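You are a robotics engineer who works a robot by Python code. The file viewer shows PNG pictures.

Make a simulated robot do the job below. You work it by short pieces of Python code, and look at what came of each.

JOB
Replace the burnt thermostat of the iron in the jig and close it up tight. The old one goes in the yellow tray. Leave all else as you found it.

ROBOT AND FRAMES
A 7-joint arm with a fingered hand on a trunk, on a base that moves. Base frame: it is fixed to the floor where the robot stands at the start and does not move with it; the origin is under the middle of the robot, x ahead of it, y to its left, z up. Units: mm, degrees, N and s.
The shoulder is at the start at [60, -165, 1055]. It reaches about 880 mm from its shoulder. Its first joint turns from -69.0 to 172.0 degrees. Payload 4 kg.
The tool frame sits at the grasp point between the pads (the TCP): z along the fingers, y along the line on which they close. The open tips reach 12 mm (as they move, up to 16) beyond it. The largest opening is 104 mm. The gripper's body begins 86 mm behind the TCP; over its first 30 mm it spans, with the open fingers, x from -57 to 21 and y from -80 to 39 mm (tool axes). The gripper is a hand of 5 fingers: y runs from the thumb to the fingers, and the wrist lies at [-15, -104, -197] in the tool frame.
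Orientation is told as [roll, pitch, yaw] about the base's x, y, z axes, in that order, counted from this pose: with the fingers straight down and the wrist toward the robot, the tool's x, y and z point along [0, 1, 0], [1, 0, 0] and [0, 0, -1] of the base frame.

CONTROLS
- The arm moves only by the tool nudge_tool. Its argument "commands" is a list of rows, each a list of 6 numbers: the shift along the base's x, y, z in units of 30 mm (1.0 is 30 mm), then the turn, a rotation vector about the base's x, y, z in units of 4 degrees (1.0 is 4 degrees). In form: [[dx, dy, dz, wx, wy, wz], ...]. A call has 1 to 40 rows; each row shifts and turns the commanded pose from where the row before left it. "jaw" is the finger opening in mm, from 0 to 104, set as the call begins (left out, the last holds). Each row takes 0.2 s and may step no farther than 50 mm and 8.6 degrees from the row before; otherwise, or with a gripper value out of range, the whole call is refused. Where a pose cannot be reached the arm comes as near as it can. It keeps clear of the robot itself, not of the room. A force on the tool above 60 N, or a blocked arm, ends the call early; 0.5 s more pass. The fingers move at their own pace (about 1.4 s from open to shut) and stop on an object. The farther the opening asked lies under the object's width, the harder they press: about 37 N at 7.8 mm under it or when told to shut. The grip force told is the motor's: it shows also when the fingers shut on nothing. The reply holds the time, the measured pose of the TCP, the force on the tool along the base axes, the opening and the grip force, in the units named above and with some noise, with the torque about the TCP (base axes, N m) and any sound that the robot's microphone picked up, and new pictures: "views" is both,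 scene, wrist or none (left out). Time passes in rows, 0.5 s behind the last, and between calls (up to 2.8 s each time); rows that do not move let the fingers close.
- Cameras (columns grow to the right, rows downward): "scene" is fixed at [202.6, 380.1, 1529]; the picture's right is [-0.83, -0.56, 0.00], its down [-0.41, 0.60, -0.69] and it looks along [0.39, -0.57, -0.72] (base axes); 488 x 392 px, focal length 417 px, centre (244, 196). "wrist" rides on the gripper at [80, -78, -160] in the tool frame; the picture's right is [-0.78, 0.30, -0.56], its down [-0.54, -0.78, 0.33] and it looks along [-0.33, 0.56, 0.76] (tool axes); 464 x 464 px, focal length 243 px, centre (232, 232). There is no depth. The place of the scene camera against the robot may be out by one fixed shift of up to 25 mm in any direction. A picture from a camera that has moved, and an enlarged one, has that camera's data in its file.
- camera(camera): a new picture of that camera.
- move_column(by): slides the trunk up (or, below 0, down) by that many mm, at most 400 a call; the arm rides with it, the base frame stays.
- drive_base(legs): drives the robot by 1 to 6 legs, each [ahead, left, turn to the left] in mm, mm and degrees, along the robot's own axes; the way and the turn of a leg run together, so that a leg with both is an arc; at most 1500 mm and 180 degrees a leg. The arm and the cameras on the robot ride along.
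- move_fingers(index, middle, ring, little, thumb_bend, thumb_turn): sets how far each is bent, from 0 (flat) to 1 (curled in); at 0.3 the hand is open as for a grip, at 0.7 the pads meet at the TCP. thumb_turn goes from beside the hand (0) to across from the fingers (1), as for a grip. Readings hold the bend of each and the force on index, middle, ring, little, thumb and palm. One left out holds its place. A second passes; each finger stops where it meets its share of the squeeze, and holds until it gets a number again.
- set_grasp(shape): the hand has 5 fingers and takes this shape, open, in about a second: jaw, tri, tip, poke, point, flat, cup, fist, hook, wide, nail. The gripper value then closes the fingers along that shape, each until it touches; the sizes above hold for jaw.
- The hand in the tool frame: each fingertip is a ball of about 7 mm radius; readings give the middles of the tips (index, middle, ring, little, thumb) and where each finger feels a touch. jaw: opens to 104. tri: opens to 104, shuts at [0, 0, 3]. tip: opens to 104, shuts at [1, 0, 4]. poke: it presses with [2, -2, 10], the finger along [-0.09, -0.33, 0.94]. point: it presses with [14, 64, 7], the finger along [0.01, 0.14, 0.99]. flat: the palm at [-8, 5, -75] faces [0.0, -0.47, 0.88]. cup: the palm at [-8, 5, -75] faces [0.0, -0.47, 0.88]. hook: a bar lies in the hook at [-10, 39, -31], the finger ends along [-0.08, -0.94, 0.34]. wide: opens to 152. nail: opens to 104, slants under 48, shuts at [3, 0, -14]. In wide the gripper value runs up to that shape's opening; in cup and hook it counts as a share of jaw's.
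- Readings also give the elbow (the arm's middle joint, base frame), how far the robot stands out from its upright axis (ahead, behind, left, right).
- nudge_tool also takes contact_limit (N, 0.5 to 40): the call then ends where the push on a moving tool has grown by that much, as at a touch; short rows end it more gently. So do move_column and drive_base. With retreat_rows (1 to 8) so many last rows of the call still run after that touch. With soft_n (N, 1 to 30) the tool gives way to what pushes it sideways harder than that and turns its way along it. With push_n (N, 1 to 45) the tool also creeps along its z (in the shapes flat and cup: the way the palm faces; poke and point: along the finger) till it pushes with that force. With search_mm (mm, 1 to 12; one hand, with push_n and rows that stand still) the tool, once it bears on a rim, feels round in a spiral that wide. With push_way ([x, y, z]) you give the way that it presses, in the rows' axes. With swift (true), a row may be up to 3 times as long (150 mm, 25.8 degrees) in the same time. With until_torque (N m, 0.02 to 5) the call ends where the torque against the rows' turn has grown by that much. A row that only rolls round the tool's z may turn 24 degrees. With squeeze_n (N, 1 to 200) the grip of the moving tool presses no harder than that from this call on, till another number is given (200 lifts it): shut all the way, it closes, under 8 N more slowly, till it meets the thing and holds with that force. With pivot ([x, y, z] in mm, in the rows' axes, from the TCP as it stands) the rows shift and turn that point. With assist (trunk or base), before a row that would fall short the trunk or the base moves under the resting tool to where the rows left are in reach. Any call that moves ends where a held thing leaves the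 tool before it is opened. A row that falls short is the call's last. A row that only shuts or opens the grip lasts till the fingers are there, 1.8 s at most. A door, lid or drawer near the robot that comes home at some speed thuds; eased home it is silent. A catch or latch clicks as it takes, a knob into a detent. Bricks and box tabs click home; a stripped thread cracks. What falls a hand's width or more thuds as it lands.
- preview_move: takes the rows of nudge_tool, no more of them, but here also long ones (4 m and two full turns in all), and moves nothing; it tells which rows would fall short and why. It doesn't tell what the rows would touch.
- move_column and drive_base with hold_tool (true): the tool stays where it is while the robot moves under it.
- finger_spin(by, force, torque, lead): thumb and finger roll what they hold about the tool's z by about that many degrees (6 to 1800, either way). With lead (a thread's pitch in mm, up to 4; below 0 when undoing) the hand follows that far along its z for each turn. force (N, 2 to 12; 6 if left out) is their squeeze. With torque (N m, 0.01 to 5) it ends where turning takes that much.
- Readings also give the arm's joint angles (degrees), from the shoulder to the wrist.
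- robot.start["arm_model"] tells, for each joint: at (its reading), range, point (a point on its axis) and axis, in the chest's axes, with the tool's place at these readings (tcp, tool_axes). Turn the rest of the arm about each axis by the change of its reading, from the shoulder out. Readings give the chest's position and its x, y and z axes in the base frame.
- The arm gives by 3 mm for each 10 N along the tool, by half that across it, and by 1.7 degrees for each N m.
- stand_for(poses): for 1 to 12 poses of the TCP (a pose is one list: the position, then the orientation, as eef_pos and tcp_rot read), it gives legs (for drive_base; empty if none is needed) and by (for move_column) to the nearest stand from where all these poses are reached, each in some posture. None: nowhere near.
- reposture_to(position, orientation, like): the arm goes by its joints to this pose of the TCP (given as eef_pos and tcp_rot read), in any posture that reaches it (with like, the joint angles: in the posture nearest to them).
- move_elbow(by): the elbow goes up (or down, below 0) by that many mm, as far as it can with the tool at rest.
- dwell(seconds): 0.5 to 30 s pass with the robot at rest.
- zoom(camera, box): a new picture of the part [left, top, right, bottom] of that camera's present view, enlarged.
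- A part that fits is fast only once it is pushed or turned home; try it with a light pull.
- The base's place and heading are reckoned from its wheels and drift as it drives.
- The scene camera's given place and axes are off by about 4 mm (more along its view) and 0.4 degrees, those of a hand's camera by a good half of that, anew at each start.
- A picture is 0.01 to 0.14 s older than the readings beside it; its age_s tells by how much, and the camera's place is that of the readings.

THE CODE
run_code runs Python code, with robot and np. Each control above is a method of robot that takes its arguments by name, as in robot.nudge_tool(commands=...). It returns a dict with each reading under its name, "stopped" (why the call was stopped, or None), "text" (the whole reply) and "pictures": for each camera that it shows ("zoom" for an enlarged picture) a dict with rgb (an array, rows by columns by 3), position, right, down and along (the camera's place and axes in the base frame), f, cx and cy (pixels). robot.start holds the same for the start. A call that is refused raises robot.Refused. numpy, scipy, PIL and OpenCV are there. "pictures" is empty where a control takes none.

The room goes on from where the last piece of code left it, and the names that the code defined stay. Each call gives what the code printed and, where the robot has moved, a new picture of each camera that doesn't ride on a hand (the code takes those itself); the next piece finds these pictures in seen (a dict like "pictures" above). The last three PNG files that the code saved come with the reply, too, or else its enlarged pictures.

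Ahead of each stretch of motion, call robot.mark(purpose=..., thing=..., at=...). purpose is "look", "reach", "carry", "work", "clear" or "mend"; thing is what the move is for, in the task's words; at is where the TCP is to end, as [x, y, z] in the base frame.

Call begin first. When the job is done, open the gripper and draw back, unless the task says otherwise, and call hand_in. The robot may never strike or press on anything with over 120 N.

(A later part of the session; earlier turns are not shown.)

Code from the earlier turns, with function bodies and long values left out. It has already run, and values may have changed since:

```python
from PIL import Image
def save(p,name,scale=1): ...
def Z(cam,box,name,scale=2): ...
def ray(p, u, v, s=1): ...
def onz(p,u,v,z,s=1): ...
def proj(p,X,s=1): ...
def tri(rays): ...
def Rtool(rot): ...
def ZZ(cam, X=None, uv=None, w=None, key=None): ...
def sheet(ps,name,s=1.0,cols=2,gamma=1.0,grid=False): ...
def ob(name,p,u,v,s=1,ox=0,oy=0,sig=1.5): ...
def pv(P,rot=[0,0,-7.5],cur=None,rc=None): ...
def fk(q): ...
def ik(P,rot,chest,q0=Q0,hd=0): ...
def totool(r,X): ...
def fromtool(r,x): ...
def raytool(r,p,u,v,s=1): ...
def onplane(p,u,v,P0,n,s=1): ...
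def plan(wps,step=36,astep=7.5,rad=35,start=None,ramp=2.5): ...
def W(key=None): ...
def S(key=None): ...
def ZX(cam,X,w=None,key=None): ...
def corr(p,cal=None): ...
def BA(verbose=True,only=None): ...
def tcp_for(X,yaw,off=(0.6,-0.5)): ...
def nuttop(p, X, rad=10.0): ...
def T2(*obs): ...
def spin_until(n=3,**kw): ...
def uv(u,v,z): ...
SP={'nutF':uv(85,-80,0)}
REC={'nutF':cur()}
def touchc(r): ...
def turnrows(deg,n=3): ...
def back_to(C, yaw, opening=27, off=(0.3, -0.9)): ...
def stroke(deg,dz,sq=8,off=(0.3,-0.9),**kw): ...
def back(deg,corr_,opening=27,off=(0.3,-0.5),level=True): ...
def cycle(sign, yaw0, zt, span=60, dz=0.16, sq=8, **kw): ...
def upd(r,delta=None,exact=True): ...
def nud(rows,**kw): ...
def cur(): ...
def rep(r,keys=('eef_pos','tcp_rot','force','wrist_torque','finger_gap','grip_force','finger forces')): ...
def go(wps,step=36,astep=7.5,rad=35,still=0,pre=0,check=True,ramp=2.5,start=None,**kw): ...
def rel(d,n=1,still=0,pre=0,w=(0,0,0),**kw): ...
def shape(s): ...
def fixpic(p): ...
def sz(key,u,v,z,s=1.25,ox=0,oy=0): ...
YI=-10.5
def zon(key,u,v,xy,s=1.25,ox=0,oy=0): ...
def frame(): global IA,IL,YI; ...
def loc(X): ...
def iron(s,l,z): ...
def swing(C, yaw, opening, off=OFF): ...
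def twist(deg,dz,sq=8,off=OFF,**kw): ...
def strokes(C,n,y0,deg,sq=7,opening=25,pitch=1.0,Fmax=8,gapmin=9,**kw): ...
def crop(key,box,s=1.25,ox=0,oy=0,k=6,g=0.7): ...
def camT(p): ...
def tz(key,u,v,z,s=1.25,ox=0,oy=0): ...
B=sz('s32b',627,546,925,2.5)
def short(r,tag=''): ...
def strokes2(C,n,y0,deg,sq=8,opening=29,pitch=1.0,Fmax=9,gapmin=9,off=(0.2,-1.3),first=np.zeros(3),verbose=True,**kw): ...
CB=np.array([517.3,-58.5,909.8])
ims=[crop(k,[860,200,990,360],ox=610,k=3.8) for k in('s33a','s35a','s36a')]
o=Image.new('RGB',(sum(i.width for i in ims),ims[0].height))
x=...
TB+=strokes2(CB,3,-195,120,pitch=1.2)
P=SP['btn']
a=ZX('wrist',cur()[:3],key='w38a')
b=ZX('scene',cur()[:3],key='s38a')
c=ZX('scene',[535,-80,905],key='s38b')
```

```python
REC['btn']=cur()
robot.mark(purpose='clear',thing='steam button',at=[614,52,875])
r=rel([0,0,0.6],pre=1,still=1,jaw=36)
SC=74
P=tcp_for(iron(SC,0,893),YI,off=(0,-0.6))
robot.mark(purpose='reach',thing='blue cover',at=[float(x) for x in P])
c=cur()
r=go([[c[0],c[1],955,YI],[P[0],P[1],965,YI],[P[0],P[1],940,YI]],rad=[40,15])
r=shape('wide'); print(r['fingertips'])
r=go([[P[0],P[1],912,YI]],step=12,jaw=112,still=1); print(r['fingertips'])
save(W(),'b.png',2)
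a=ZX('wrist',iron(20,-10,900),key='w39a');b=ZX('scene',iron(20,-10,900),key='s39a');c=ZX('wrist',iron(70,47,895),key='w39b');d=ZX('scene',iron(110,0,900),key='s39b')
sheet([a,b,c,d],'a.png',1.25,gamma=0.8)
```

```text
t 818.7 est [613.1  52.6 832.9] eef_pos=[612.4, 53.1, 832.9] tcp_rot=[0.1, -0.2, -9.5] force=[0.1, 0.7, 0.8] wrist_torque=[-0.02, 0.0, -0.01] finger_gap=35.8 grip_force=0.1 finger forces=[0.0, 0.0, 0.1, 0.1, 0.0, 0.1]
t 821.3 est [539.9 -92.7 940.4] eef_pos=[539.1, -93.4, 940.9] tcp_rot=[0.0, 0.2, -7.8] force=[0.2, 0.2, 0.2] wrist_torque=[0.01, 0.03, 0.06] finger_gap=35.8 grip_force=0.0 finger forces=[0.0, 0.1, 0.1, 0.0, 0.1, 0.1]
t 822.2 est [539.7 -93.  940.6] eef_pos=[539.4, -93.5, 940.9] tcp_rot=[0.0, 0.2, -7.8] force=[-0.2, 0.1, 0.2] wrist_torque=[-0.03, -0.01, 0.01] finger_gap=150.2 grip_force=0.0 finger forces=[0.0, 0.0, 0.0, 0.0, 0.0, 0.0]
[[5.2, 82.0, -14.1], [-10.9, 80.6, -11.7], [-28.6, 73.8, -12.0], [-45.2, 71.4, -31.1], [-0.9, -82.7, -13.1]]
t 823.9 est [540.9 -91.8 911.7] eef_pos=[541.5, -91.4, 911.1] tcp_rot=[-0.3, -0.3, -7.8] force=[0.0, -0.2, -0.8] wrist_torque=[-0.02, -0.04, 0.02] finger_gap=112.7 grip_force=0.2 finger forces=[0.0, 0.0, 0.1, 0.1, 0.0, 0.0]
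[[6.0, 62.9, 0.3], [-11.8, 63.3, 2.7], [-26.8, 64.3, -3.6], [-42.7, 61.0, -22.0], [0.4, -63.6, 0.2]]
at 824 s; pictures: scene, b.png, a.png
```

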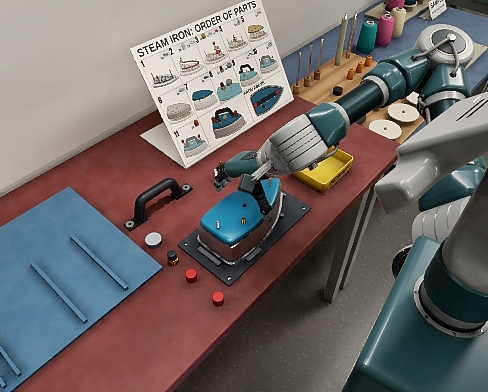

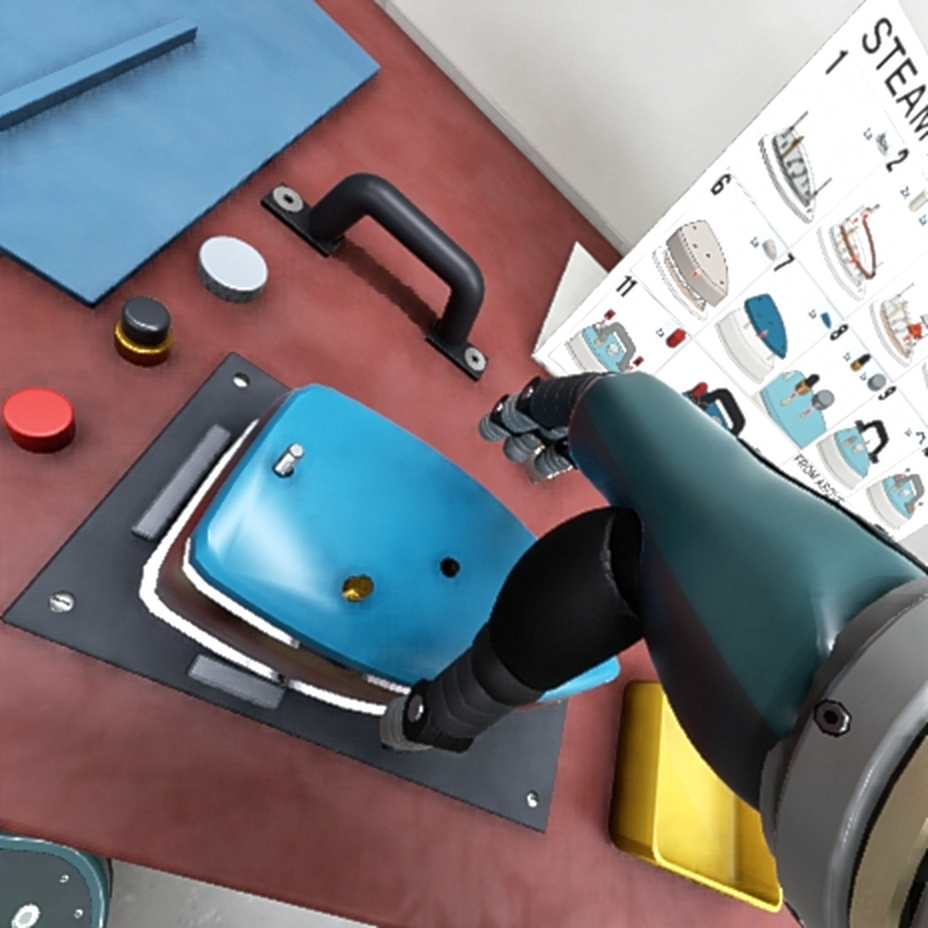

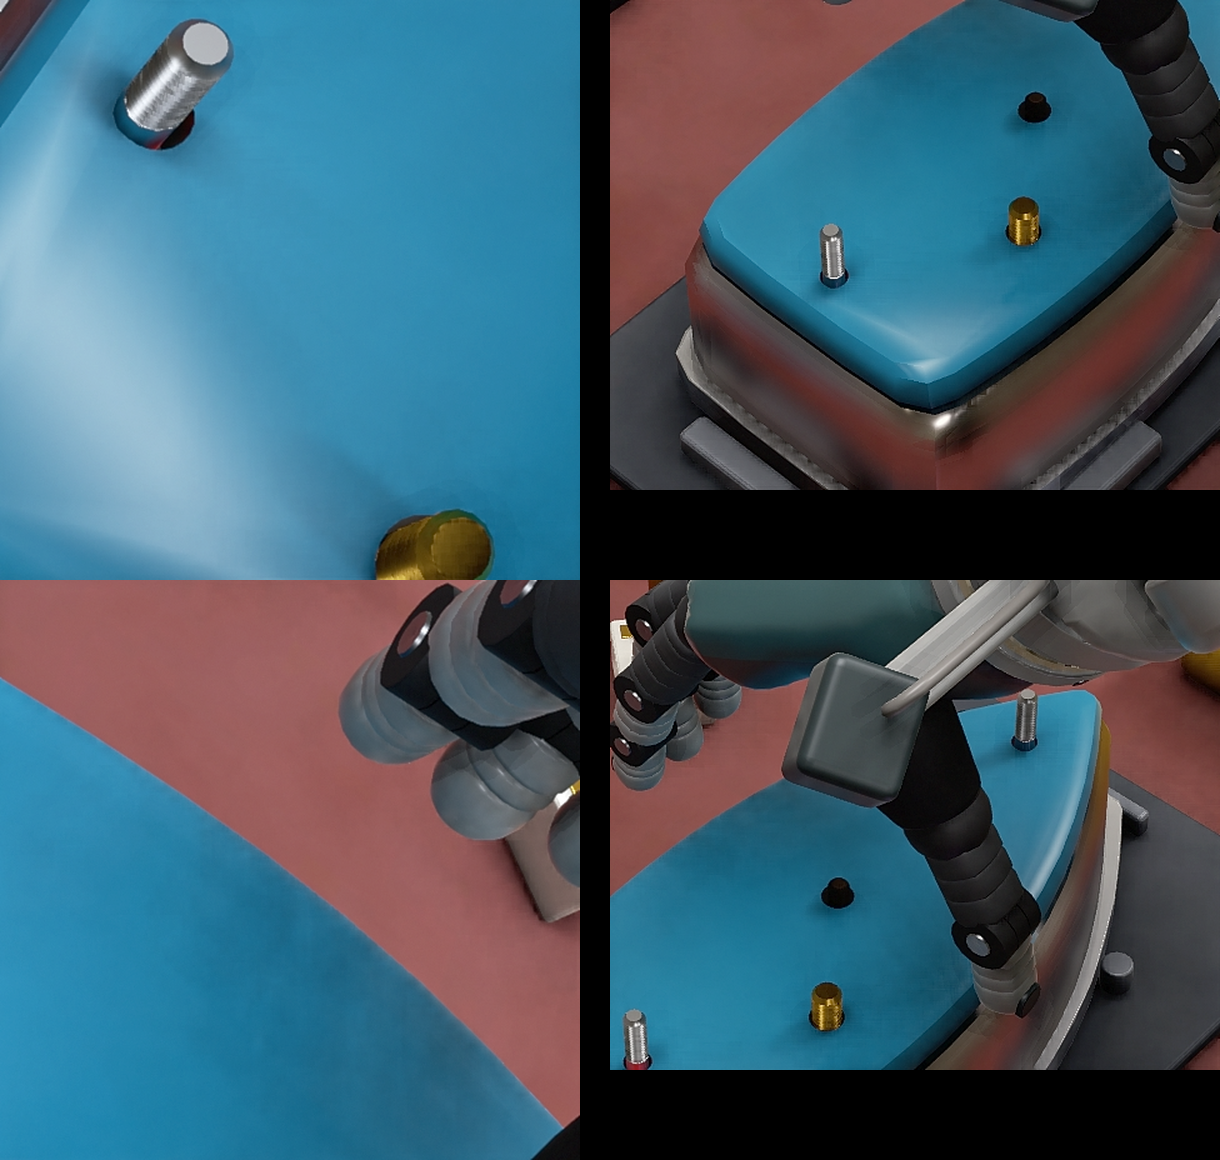

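```python
studR=sz('s39a',831,229,915.5,ox=610); studF=sz('s39b',1028,695,915.5,ox=610,oy=580); frame(); print(studR,studF,YI)
TUBE=zon('s39a',1023,207,iron(43.7,-26.8,0),ox=610); print(TUBE, sz('w39a',206,43,915.5), sz('w39a',462,543,TUBE[2]))
P=tcp_for(iron(SC,0,892.6),YI,off=(0,-0.6))
r=go([[*P,YI]],step=8,contact_limit=4)
r=rel([0,0,0],n=4,jaw=0,squeeze_n=12); print(r['fingertips'])
a=ZX('wrist',iron(20,-10,900),key='w40a');b=ZX('scene',iron(20,-10,900),key='s40a');c=ZX('wrist',iron(70,47,895),key='w40b');d=ZX('scene',iron(110,0,900),key='s40b')
sheet([a,b,c,d],'a.png',1.25,gamma=0.8)
```

```text
[550.4 -19.2 915.5] [ 528.5 -175.2  915.5] -7.983089941734146
[518.1 -58.6 907.1] [550.1 -18.8 915.5] [518.4 -58.8 907.1]
t 825.3 est [540.9 -93.  892.5] eef_pos=[541.4, -94.0, 892.1] tcp_rot=[0.2, 0.3, -7.9] force=[0.8, -1.1, 0.1] wrist_torque=[-0.03, 0.01, -0.03] finger_gap=111.2 grip_force=0.1 finger forces=[0.0, 0.1, 0.0, 0.0, 0.1, 0.0]
t 827.0 est [541.1 -93.2 892.5] eef_pos=[541.8, -94.0, 892.6] tcp_rot=[0.2, 0.3, -7.9] force=[0.4, -0.9, 1.8] wrist_torque=[-0.02, 0.02, 0.01] finger_gap=91.3 grip_force=9.2 finger forces=[4.6, 2.2, 1.5, 0.1, 7.1, 0.0]
   > mean force: [0.36, -0.35, 0.5]
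   > touch: [[5.7, 46.9, 1.0], [-9.7, 46.0, 6.5], [-25.7, 41.6, -0.7], -, [1.0, -49.1, -3.4]]
[[6.4, 51.5, 4.0], [-10.3, 49.6, 3.3], [-26.7, 48.1, -0.6], [-43.1, 47.5, -13.4], [-0.3, -56.5, 1.4]]
at 827 s; pictures: scene, a.png
```

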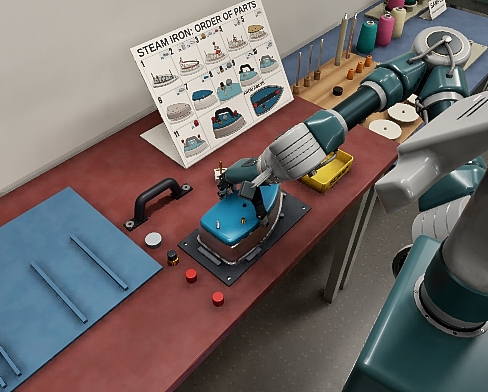

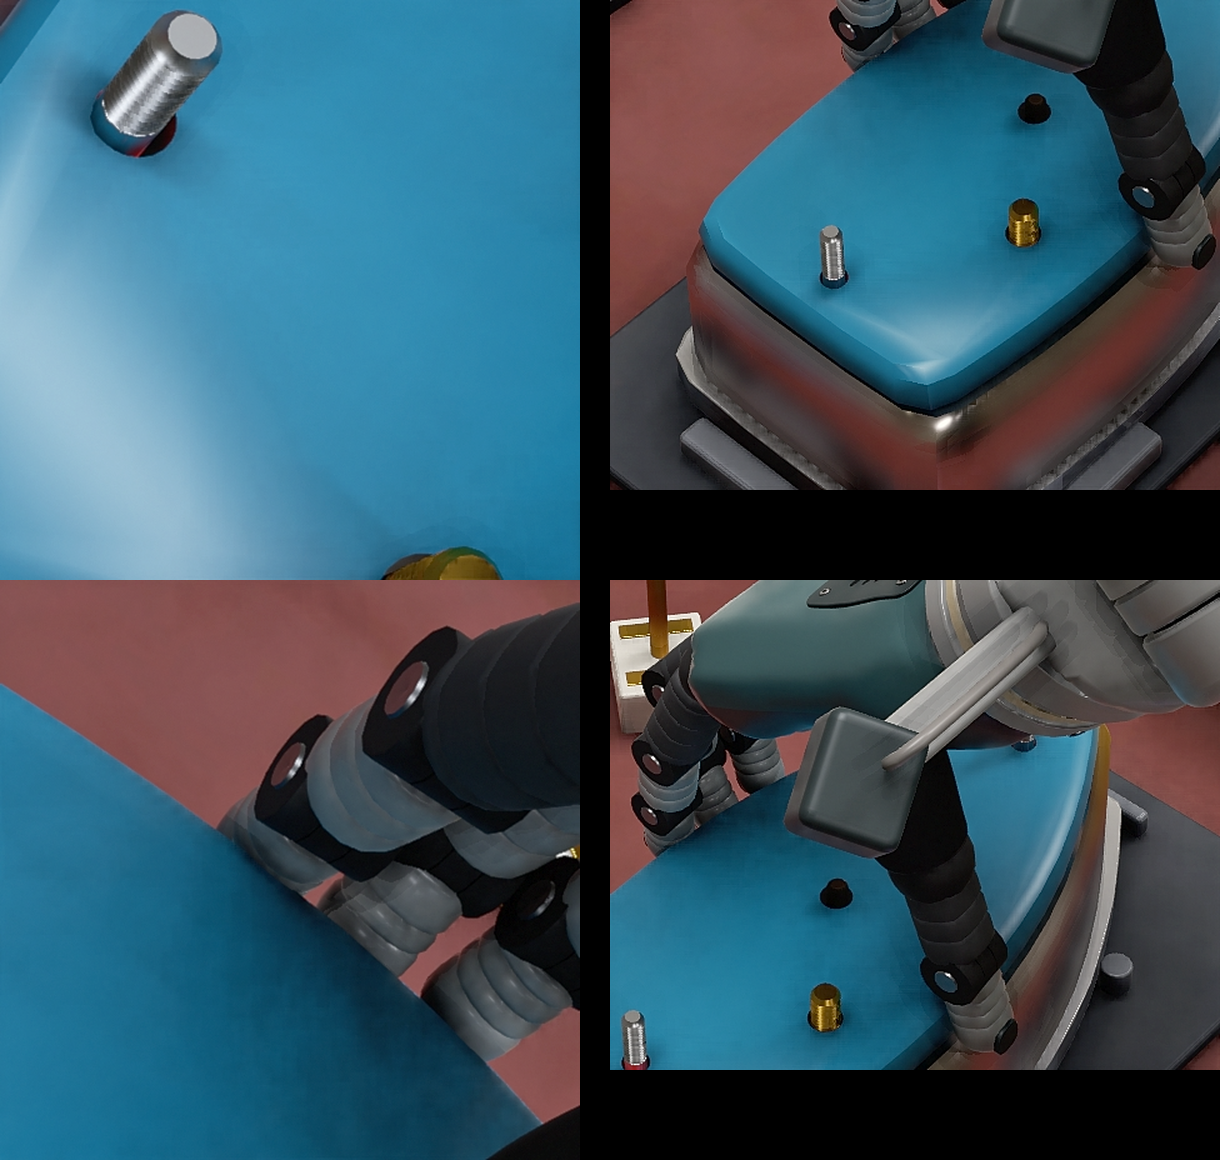

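```python
REC['cover_iron']=cur()
robot.mark(purpose='carry',thing='blue cover',at=[805,178,846])
r=rel([0,0,12],n=6,pre=1,contact_limit=6,jaw=0,squeeze_n=14); print(r['fingertips'])
a=ZX('wrist',iron(20,-10,905),key='w41a');b=ZX('scene',iron(20,-10,900),key='s41a');c=ZX('wrist',iron(70,47,905),key='w41b');d=ZX('scene',iron(110,0,900),key='s41b')
sheet([a,b,c,d],'a.png',1.25,gamma=0.8)
```

```text
t 828.9 est [541.2 -93.2 904.8] eef_pos=[541.2, -93.3, 905.6] tcp_rot=[0.2, 0.3, -7.9] force=[0.4, 0.7, -0.9] wrist_torque=[0.01, 0.01, 0.0] finger_gap=91.3 grip_force=14.0 finger forces=[7.2, 3.0, 2.5, 0.0, 12.4, 0.1]
   > touch: [[5.2, 45.4, 1.4], [-9.4, 45.7, 3.4], [-25.7, 41.9, 1.3], -, [1.6, -50.2, -2.7]]
[[6.5, 51.1, 3.6], [-11.6, 48.9, 3.2], [-27.0, 46.9, 0.3], [-43.1, 47.5, -13.4], [-0.3, -56.5, 1.4]]
at 829 s; pictures: scene, a.png
```

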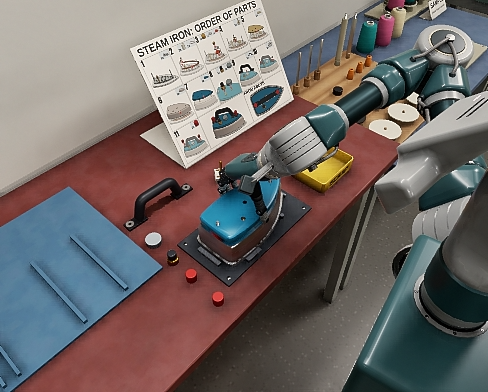

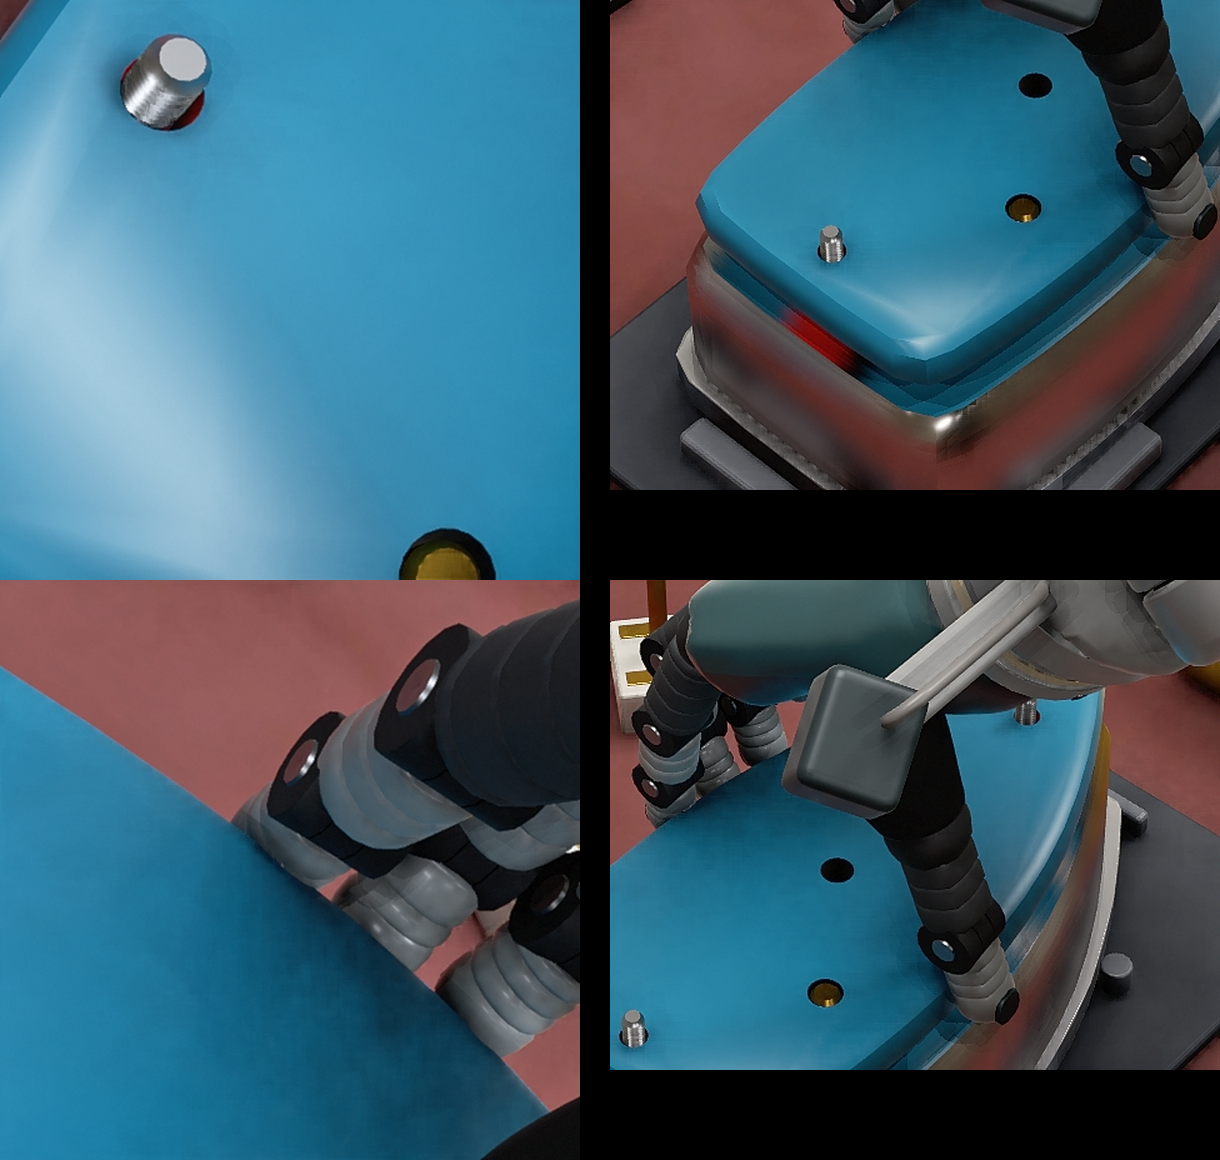

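```python
r=rel([0,0,26],n=8,contact_limit=6)
RM0=np.array([644.9,200.7,0]); RD=np.array([0.9907,-0.136,0])
SP['cover']=RM0+RD*166; P=SP['cover']
a=ZX('wrist',iron(20,-10,930),key='w42a');b=ZX('scene',iron(20,-10,920),key='s42a')
sheet([a,b],'a.png',1.25,gamma=0.8)
if not r['stopped'] and r['finger_gap']>85:
    c=cur()
    r=go([[c[0],c[1],950,c[5]],[P[0]-20,P[1]-20,935,c[5]],[P[0],P[1],890,c[5]],[P[0],P[1],855,c[5]]],rad=[15,40,15],step=30,ramp=3.5)
    print(r['joint angles'])
    a=ZX('wrist',cur()[:3]+[0,45,0],key='w43a',w=200);b=ZX('scene',cur()[:3],key='s43a',w=140)
    sheet([a,b],'b.png',1.25,gamma=0.8)
```

```text
t 830.9 est [541.2 -93.1 930.5] eef_pos=[541.4, -92.6, 929.5] tcp_rot=[0.2, 0.3, -7.9] force=[-0.2, 0.4, -1.3] wrist_torque=[-0.03, 0.0, 0.0] finger_gap=92.1 grip_force=13.5 finger forces=[7.5, 2.8, 2.4, 0.0, 11.8, 0.0]
   > touch: [[7.0, 46.6, 0.6], [-9.8, 43.7, 3.4], [-26.2, 42.1, 0.1], -, [0.7, -49.6, -0.7]]
t 835.0 est [809.1 177.8 854.6] eef_pos=[808.8, 177.3, 853.9] tcp_rot=[0.1, -0.1, -7.9] force=[0.2, 0.1, -1.6] wrist_torque=[0.02, 0.02, 0.02] finger_gap=91.3 grip_force=14.3 finger forces=[7.5, 3.1, 1.4, 0.0, 11.2, 0.1]
   > touch: [[5.9, 45.6, 2.8], [-9.7, 44.4, 5.6], [-25.8, 41.4, 1.1], -, [1.4, -50.2, -1.2]]
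[101.3, -0.9, -111.9, 58.8, -105.5, 63.9, -104.1]
at 835 s; pictures: scene, a.png, b.png
```

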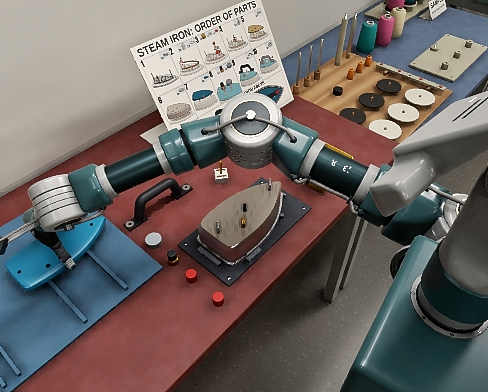

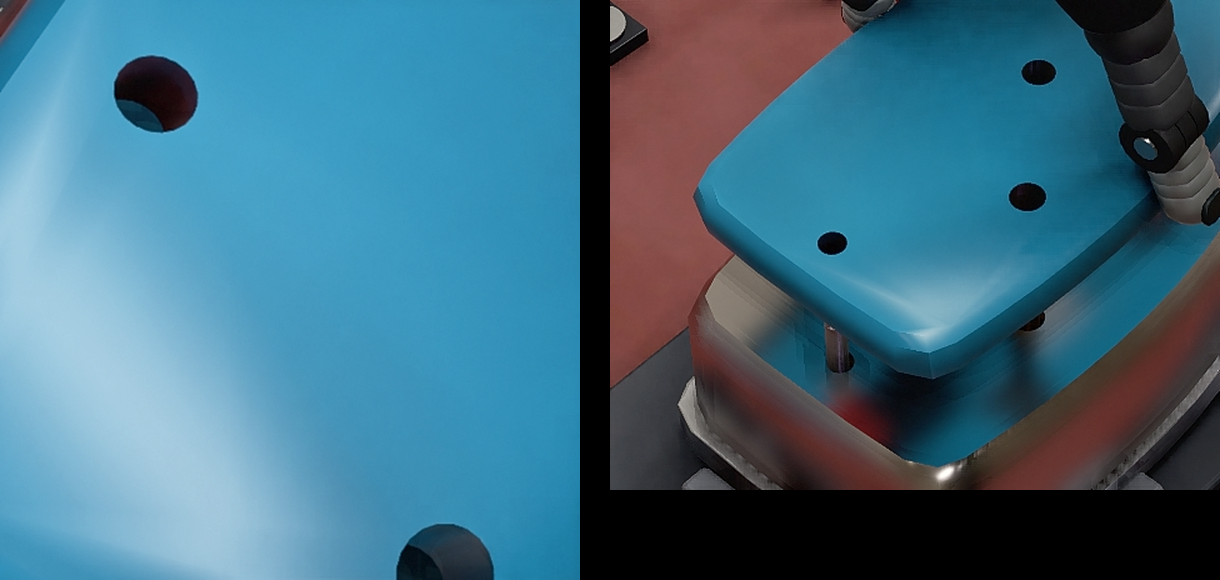

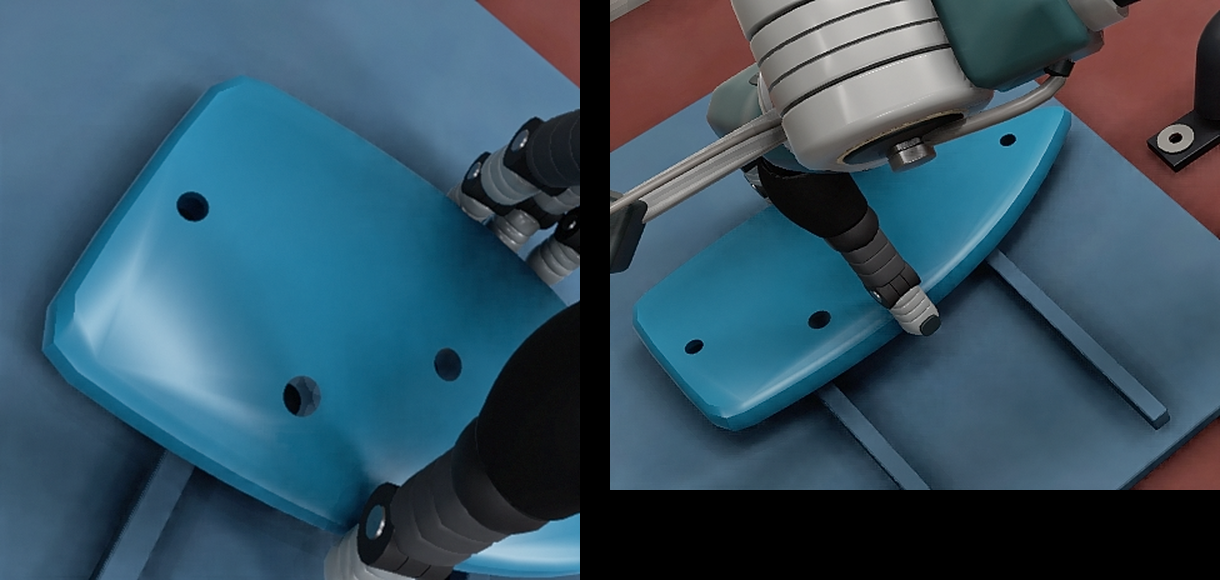

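```python
r=rel([0,0,-14],n=7,contact_limit=3.0)
a=ZX('wrist',cur()[:3]+[0,45,0],key='w44a',w=200);b=ZX('scene',cur()[:3],key='s44a',w=140)
sheet([a,b],'a.png',1.25,gamma=0.8)
sheet([ZX('scene',iron(25,-10,870),key='s44b')],'b.png',2.5,gamma=0.7);sheet([ZX('scene',iron(120,-10,880),key='s44c')],'c.png',2.5,gamma=0.7)
```

```text
t 836.6 est [809.5 177.2 848.6] eef_pos=[809.5, 177.2, 848.6] tcp_rot=[0.1, 0.0, -7.9] force=[0.9, -1.0, 0.8] wrist_torque=[-0.02, 0.08, 0.0] finger_gap=91.3 grip_force=13.5 finger forces=[7.6, 3.1, 1.4, 0.1, 11.2, 0.0]
   > touch: [[6.6, 46.0, 2.1], [-9.6, 44.1, 4.5], [-26.3, 41.0, 1.0], -, [1.0, -49.7, -0.3]]
   > stopped in row 6: the force on the tool changed by as much as was asked; the commanded pose now lies on the row's line, as far along as the tool got
at 837 s; pictures: scene, a.png, b.png, c.png
```

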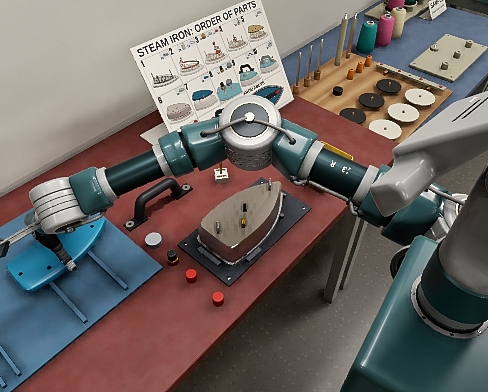

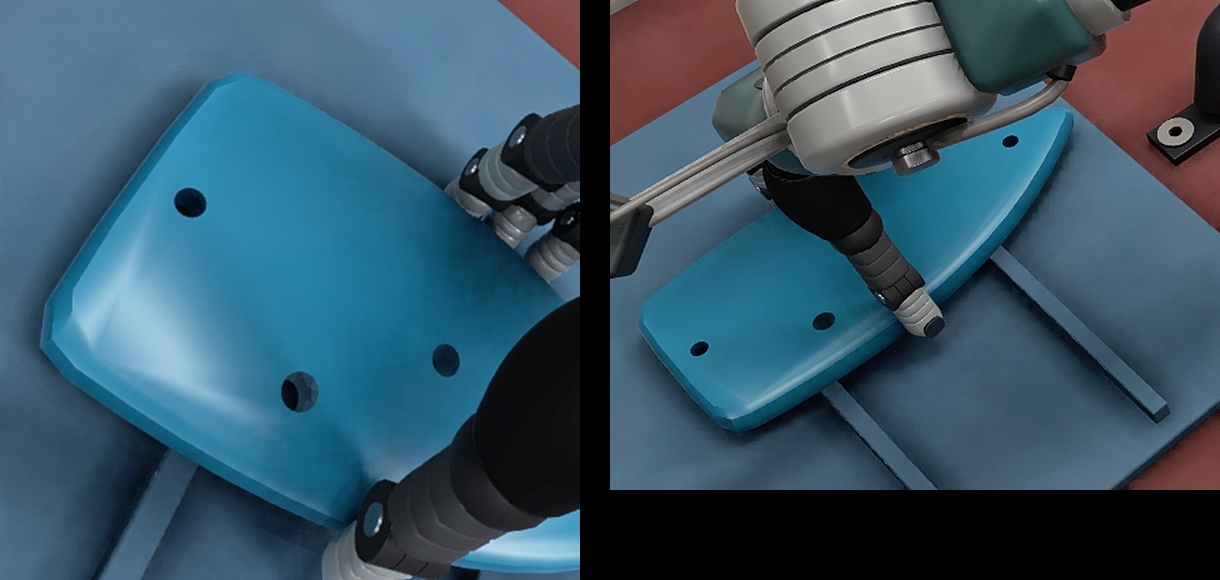

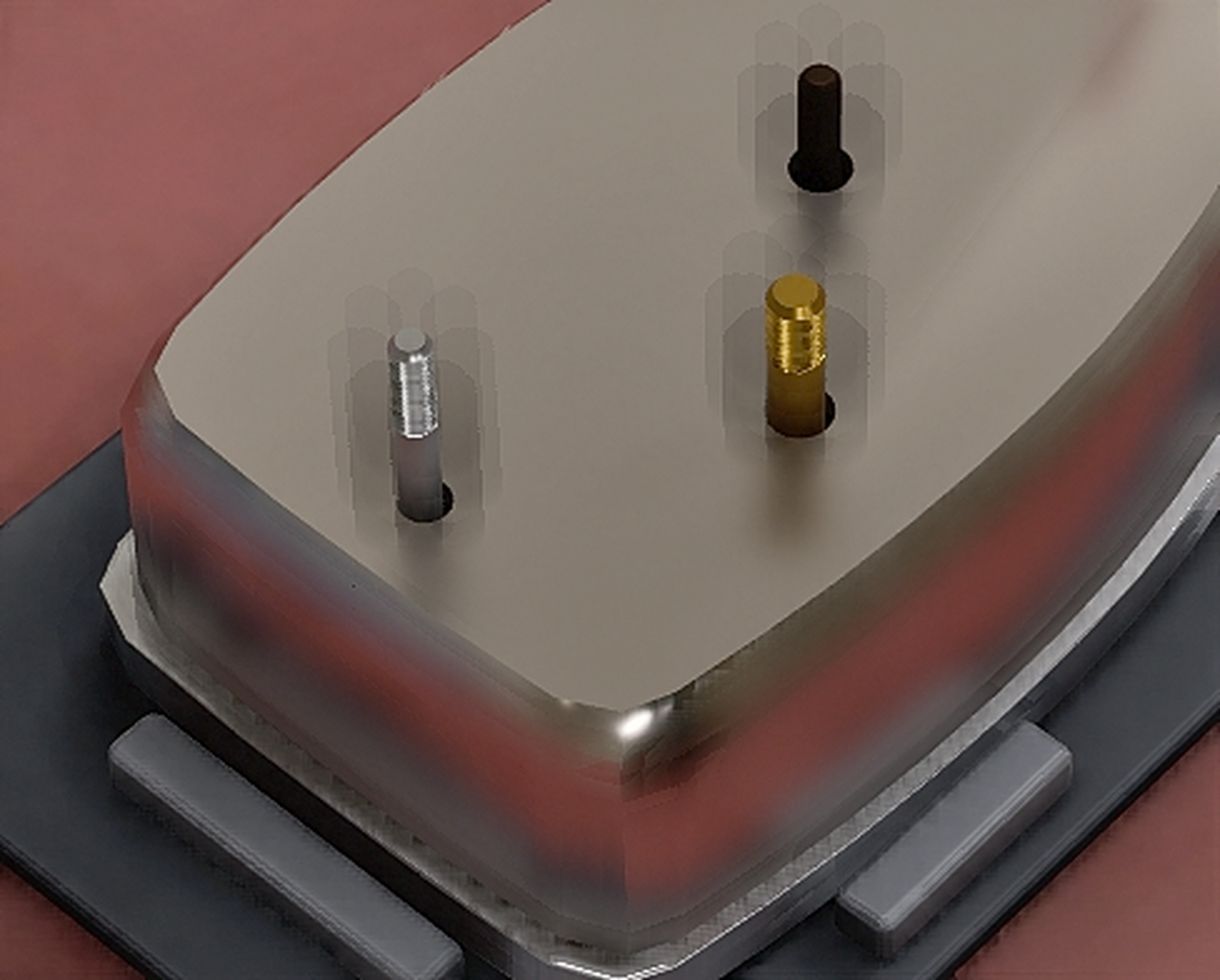

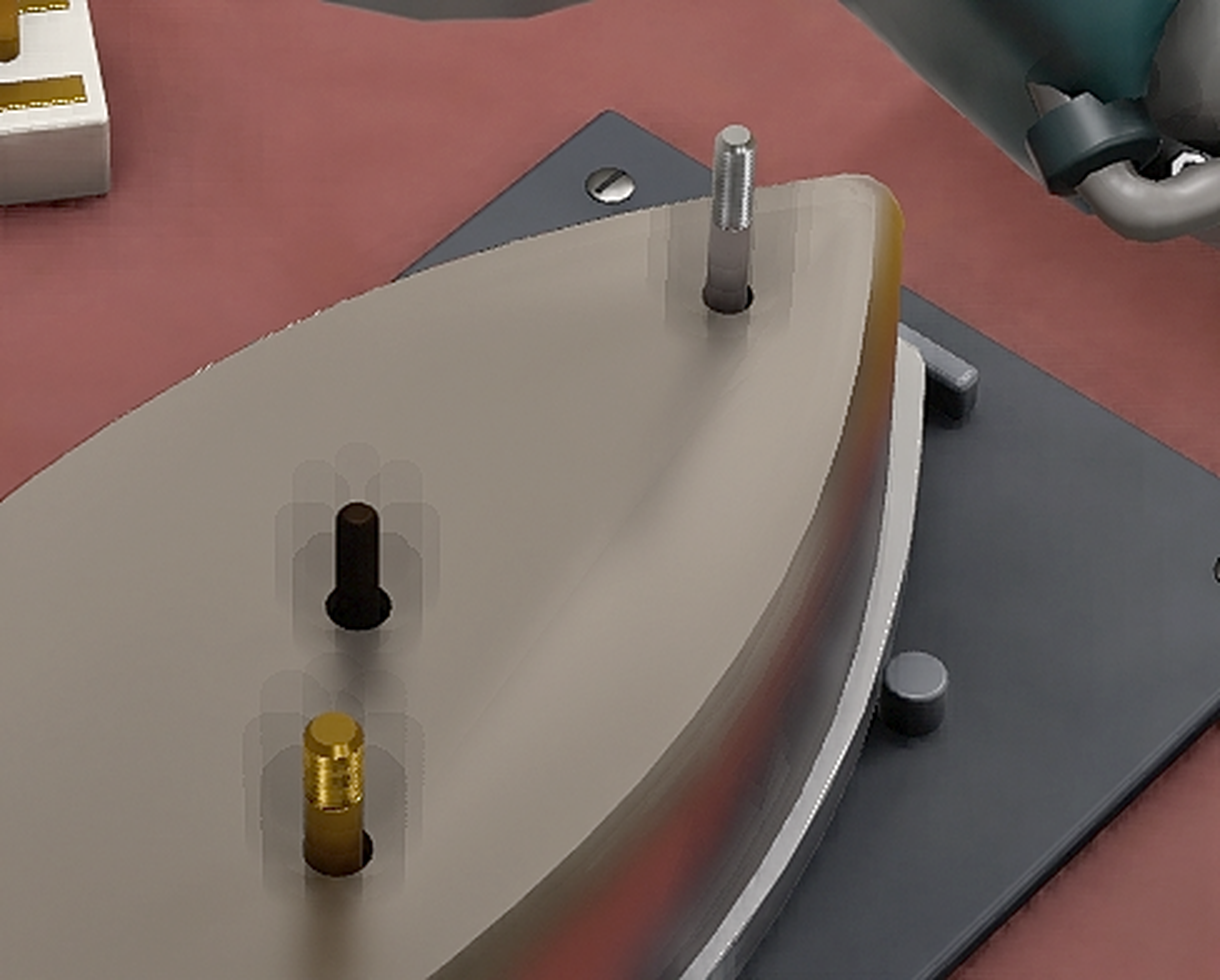

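```python
r=rel([0,0,-2.2],n=2,contact_limit=5)
REC['cover']=cur()
robot.mark(purpose='clear',thing='blue cover',at=[809,177,900])
r=rel([0,0,0],n=2,jaw=122)
studR=sz('s44b',410,341,915.5,2.5); studF=sz('s44c',735,135,915.5,2.5); frame(); print(studR,studF,YI)
print('shell top',zon('s44b',423,498,studR,2.5),zon('s44c',727,295,studF,2.5))
for n,(k,u,v,z) in {'c':('s44b',625,708,883.5),'n1':('s44b',880,520,883.5),'n2':('s44b',1100,350,883.5),'far':('s44b',350,160,883.5),'far2':('s44b',530,15,883.5),'rear':('s44b',370,570,883.5)}.items(): print(n,loc(sz(k,u,v,z,2.5)))
X=sz('s44b',622,785,876,2.5); print(loc(X),zon('s44b',627,950,X,2.5))
for z in (840,843,846):
    print(z,[loc(sz('s44b',u,v,z,2.5)) for u,v in((627,950),(900,765),(1100,590),(350,800),(135,590))])
a=ZX('wrist',cur()[:3]+[0,45,0],key='w45a',w=200);b=ZX('scene',cur()[:3],key='s45a',w=140)
sheet([a,b],'a.png',1.25,gamma=0.8)
```

```text
t 837.2 est [809.7 177.4 847.4] eef_pos=[809.9, 177.6, 848.4] tcp_rot=[0.2, 0.0, -7.9] force=[0.8, 1.1, 3.8] wrist_torque=[0.02, 0.2, -0.04] finger_gap=91.5 grip_force=13.5 finger forces=[7.6, 2.8, 1.7, 0.0, 12.2, 0.0]
   > touch: [[6.2, 46.2, 0.5], [-11.2, 44.6, 3.3], [-26.5, 40.8, 0.6], -, [0.1, -49.9, -1.8]]
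t 839.8 est [809.6 177.3 847.8] eef_pos=[809.5, 177.2, 848.3] tcp_rot=[0.2, 0.1, -7.8] force=[-0.1, -0.5, 0.0] wrist_torque=[0.0, 0.01, 0.02] finger_gap=123.5 grip_force=0.1 finger forces=[0.0, 0.0, 0.1, 0.1, 0.0, 0.1]
   > mean force: [-0.11, -0.04, -0.38]
[550.2 -18.8 915.5] [ 528.9 -175.3  915.5] -7.739200140144565
shell top [550.  -18.9 883.6] [ 528.6 -175.5  883.5]
c [ -7.1 -43.  883.5]
n1 [ 37.3 -47.1 883.5]
n2 [ 78.7 -50.  883.5]
far [ 36.2  48.8 883.5]
far2 [ 72.4  49.1 883.5]
rear [-12.9  -3.3 883.5]
[-12.3 -47.1 876. ] [505.3  -0.2 839.5]
840 [array([-12.6, -47.2, 840. ]), array([ 33.8, -54.3, 840. ]), array([ 74.6, -55.4, 840. ]), array([-19.6,  -3.1, 840. ]), array([-14.1,  44. , 840. ])]
843 [array([-14.1, -48.7, 843. ]), array([ 32.1, -55.8, 843. ]), array([ 72.7, -56.8, 843. ]), array([-21.1,  -4.7, 843. ]), array([-15.6,  42.1, 843. ])]
846 [array([-15.6, -50.1, 846. ]), array([ 30.4, -57.2, 846. ]), array([ 70.8, -58.2, 846. ]), array([-22.5,  -6.4, 846. ]), array([-17.1,  40.3, 846. ])]
at 840 s; pictures: scene, a.png
```

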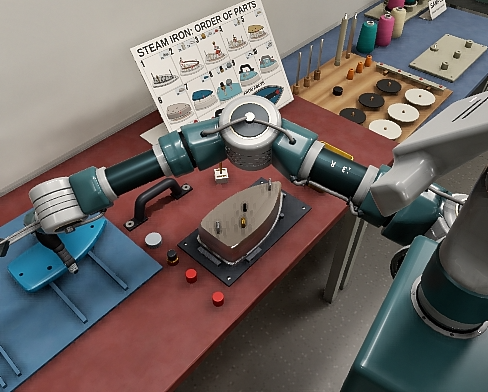

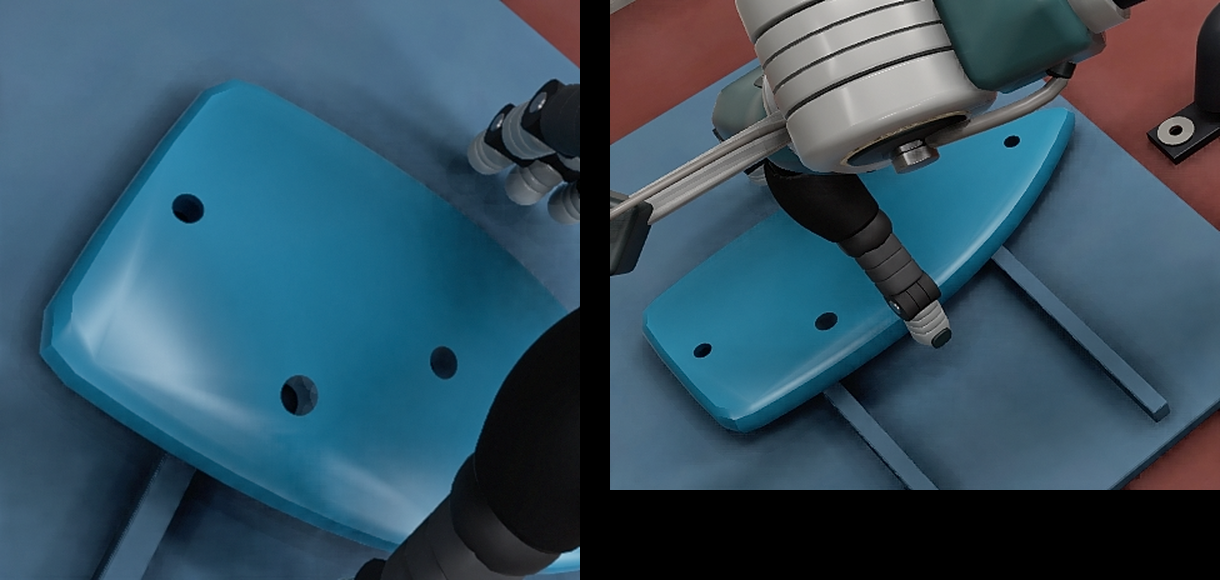

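```python
SS=76
P=tcp_for(iron(SS,0,875.3),YI,off=(0,-0.8))
robot.mark(purpose='reach',thing='steel shell',at=[float(x) for x in P])
c=cur()
r=go([[c[0],c[1],925,YI],[P[0]+10,P[1]+10,955,YI],[P[0],P[1],925,YI],[P[0],P[1],895,YI]],rad=[35,25,8],jaw=126)
r=go([[*P,YI]],step=10,contact_limit=4); print(r['fingertips'])
r=rel([0,0,0],n=4,jaw=0,squeeze_n=16); print(r['fingertips'])
a=ZX('wrist',iron(20,-10,890),key='w46a');b=ZX('scene',iron(50,-20,880),key='s46a');c=ZX('wrist',iron(70,50,880),key='w46b');d=ZX('wrist',iron(70,-55,880),key='w46c')
sheet([a,b,c,d],'a.png',1.25,gamma=0.8)
```

```text
t 843.5 est [541.1 -93.4 892.2] eef_pos=[541.1, -93.3, 891.8] tcp_rot=[-0.1, -0.3, -7.9] force=[-0.8, 0.2, 0.7] wrist_torque=[-0.01, 0.03, 0.04] finger_gap=126.2 grip_force=0.1 finger forces=[0.0, 0.0, 0.1, 0.0, 0.0, 0.0]
t 844.7 est [541.2 -94.8 875.4] eef_pos=[541.8, -95.5, 875.6] tcp_rot=[-0.1, -0.3, -7.9] force=[0.7, -0.3, -0.7] wrist_torque=[-0.01, -0.02, 0.0] finger_gap=126.2 grip_force=0.1 finger forces=[0.1, 0.0, 0.1, 0.1, 0.2, 0.0]
[[5.9, 69.3, -3.6], [-11.2, 70.3, -1.8], [-27.6, 71.6, -5.9], [-43.6, 66.2, -24.6], [0.0, -69.9, -4.9]]
t 846.7 est [540.5 -95.  876.1] eef_pos=[539.3, -95.3, 877.2] tcp_rot=[-0.1, 0.2, -7.5] force=[-1.0, -0.5, 5.7] wrist_torque=[0.01, 0.14, 0.08] finger_gap=95.6 grip_force=15.4 finger forces=[8.4, 6.4, 3.2, 0.0, 19.1, 0.0]
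   > mean force: [0.18, -0.34, 1.88]
   > touch: [[6.9, 53.0, -2.9], [-10.9, 49.9, 3.7], [-26.8, 47.0, 0.0], -, [0.5, -54.6, -2.6]]
[[5.7, 58.5, 1.8], [-11.1, 55.3, 3.6], [-27.4, 52.2, 0.7], [-43.3, 51.2, -16.3], [0.1, -60.1, 1.2]]
at 847 s; pictures: scene, a.png
```

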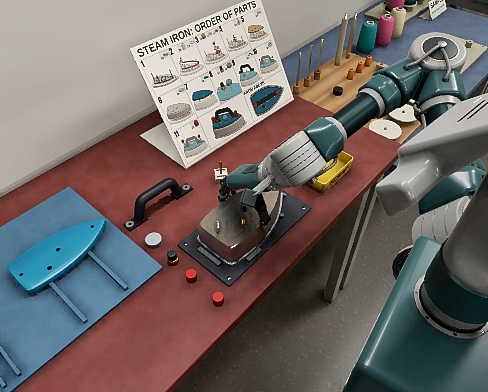

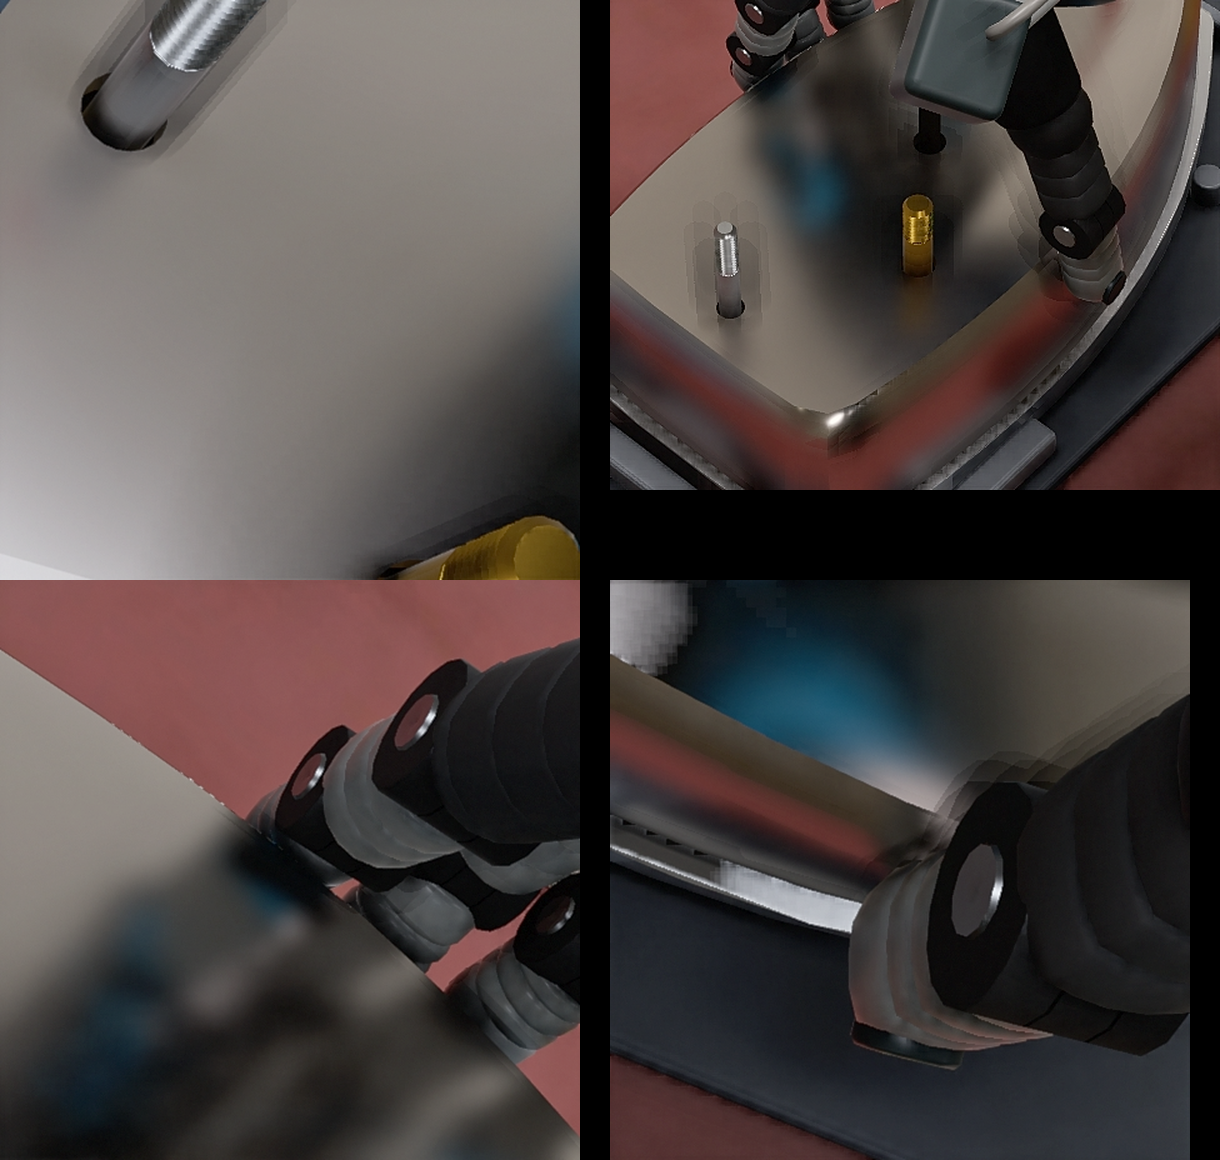

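```python
REC['shell_iron']=cur()
SP['shell']=uv(250,-42,0)
robot.mark(purpose='carry',thing='steel shell',at=[float(SP['shell'][0]),float(SP['shell'][1]),856])
r=rel([0,0,14],n=7,contact_limit=14); print(r['fingertips'])
a=ZX('wrist',iron(20,-10,900),key='w47a');b=ZX('scene',iron(50,-20,880),key='s47a',w=110);c=ZX('wrist',iron(70,50,890),key='w47b');d=ZX('wrist',iron(70,-55,890),key='w47c')
sheet([a,b,c,d],'a.png',1.25,gamma=0.8)
```

```text
t 848.6 est [540.4 -94.8 889.4] eef_pos=[540.0, -94.3, 887.8] tcp_rot=[-0.1, 0.0, -7.5] force=[-1.7, 0.4, -2.9] wrist_torque=[-0.03, 0.01, 0.12] finger_gap=97.3 grip_force=16.3 finger forces=[9.0, 7.3, 3.4, 0.1, 20.5, 0.0]
   > touch: [[6.6, 52.8, -3.9], [-10.2, 50.9, 3.8], [-26.5, 48.1, -0.3], -, [1.3, -54.4, -1.5]]
[[5.7, 58.5, 1.8], [-11.1, 55.3, 3.6], [-28.0, 52.9, 0.4], [-43.3, 51.2, -16.3], [-0.5, -59.0, 1.7]]
at 849 s; pictures: scene, a.png
```

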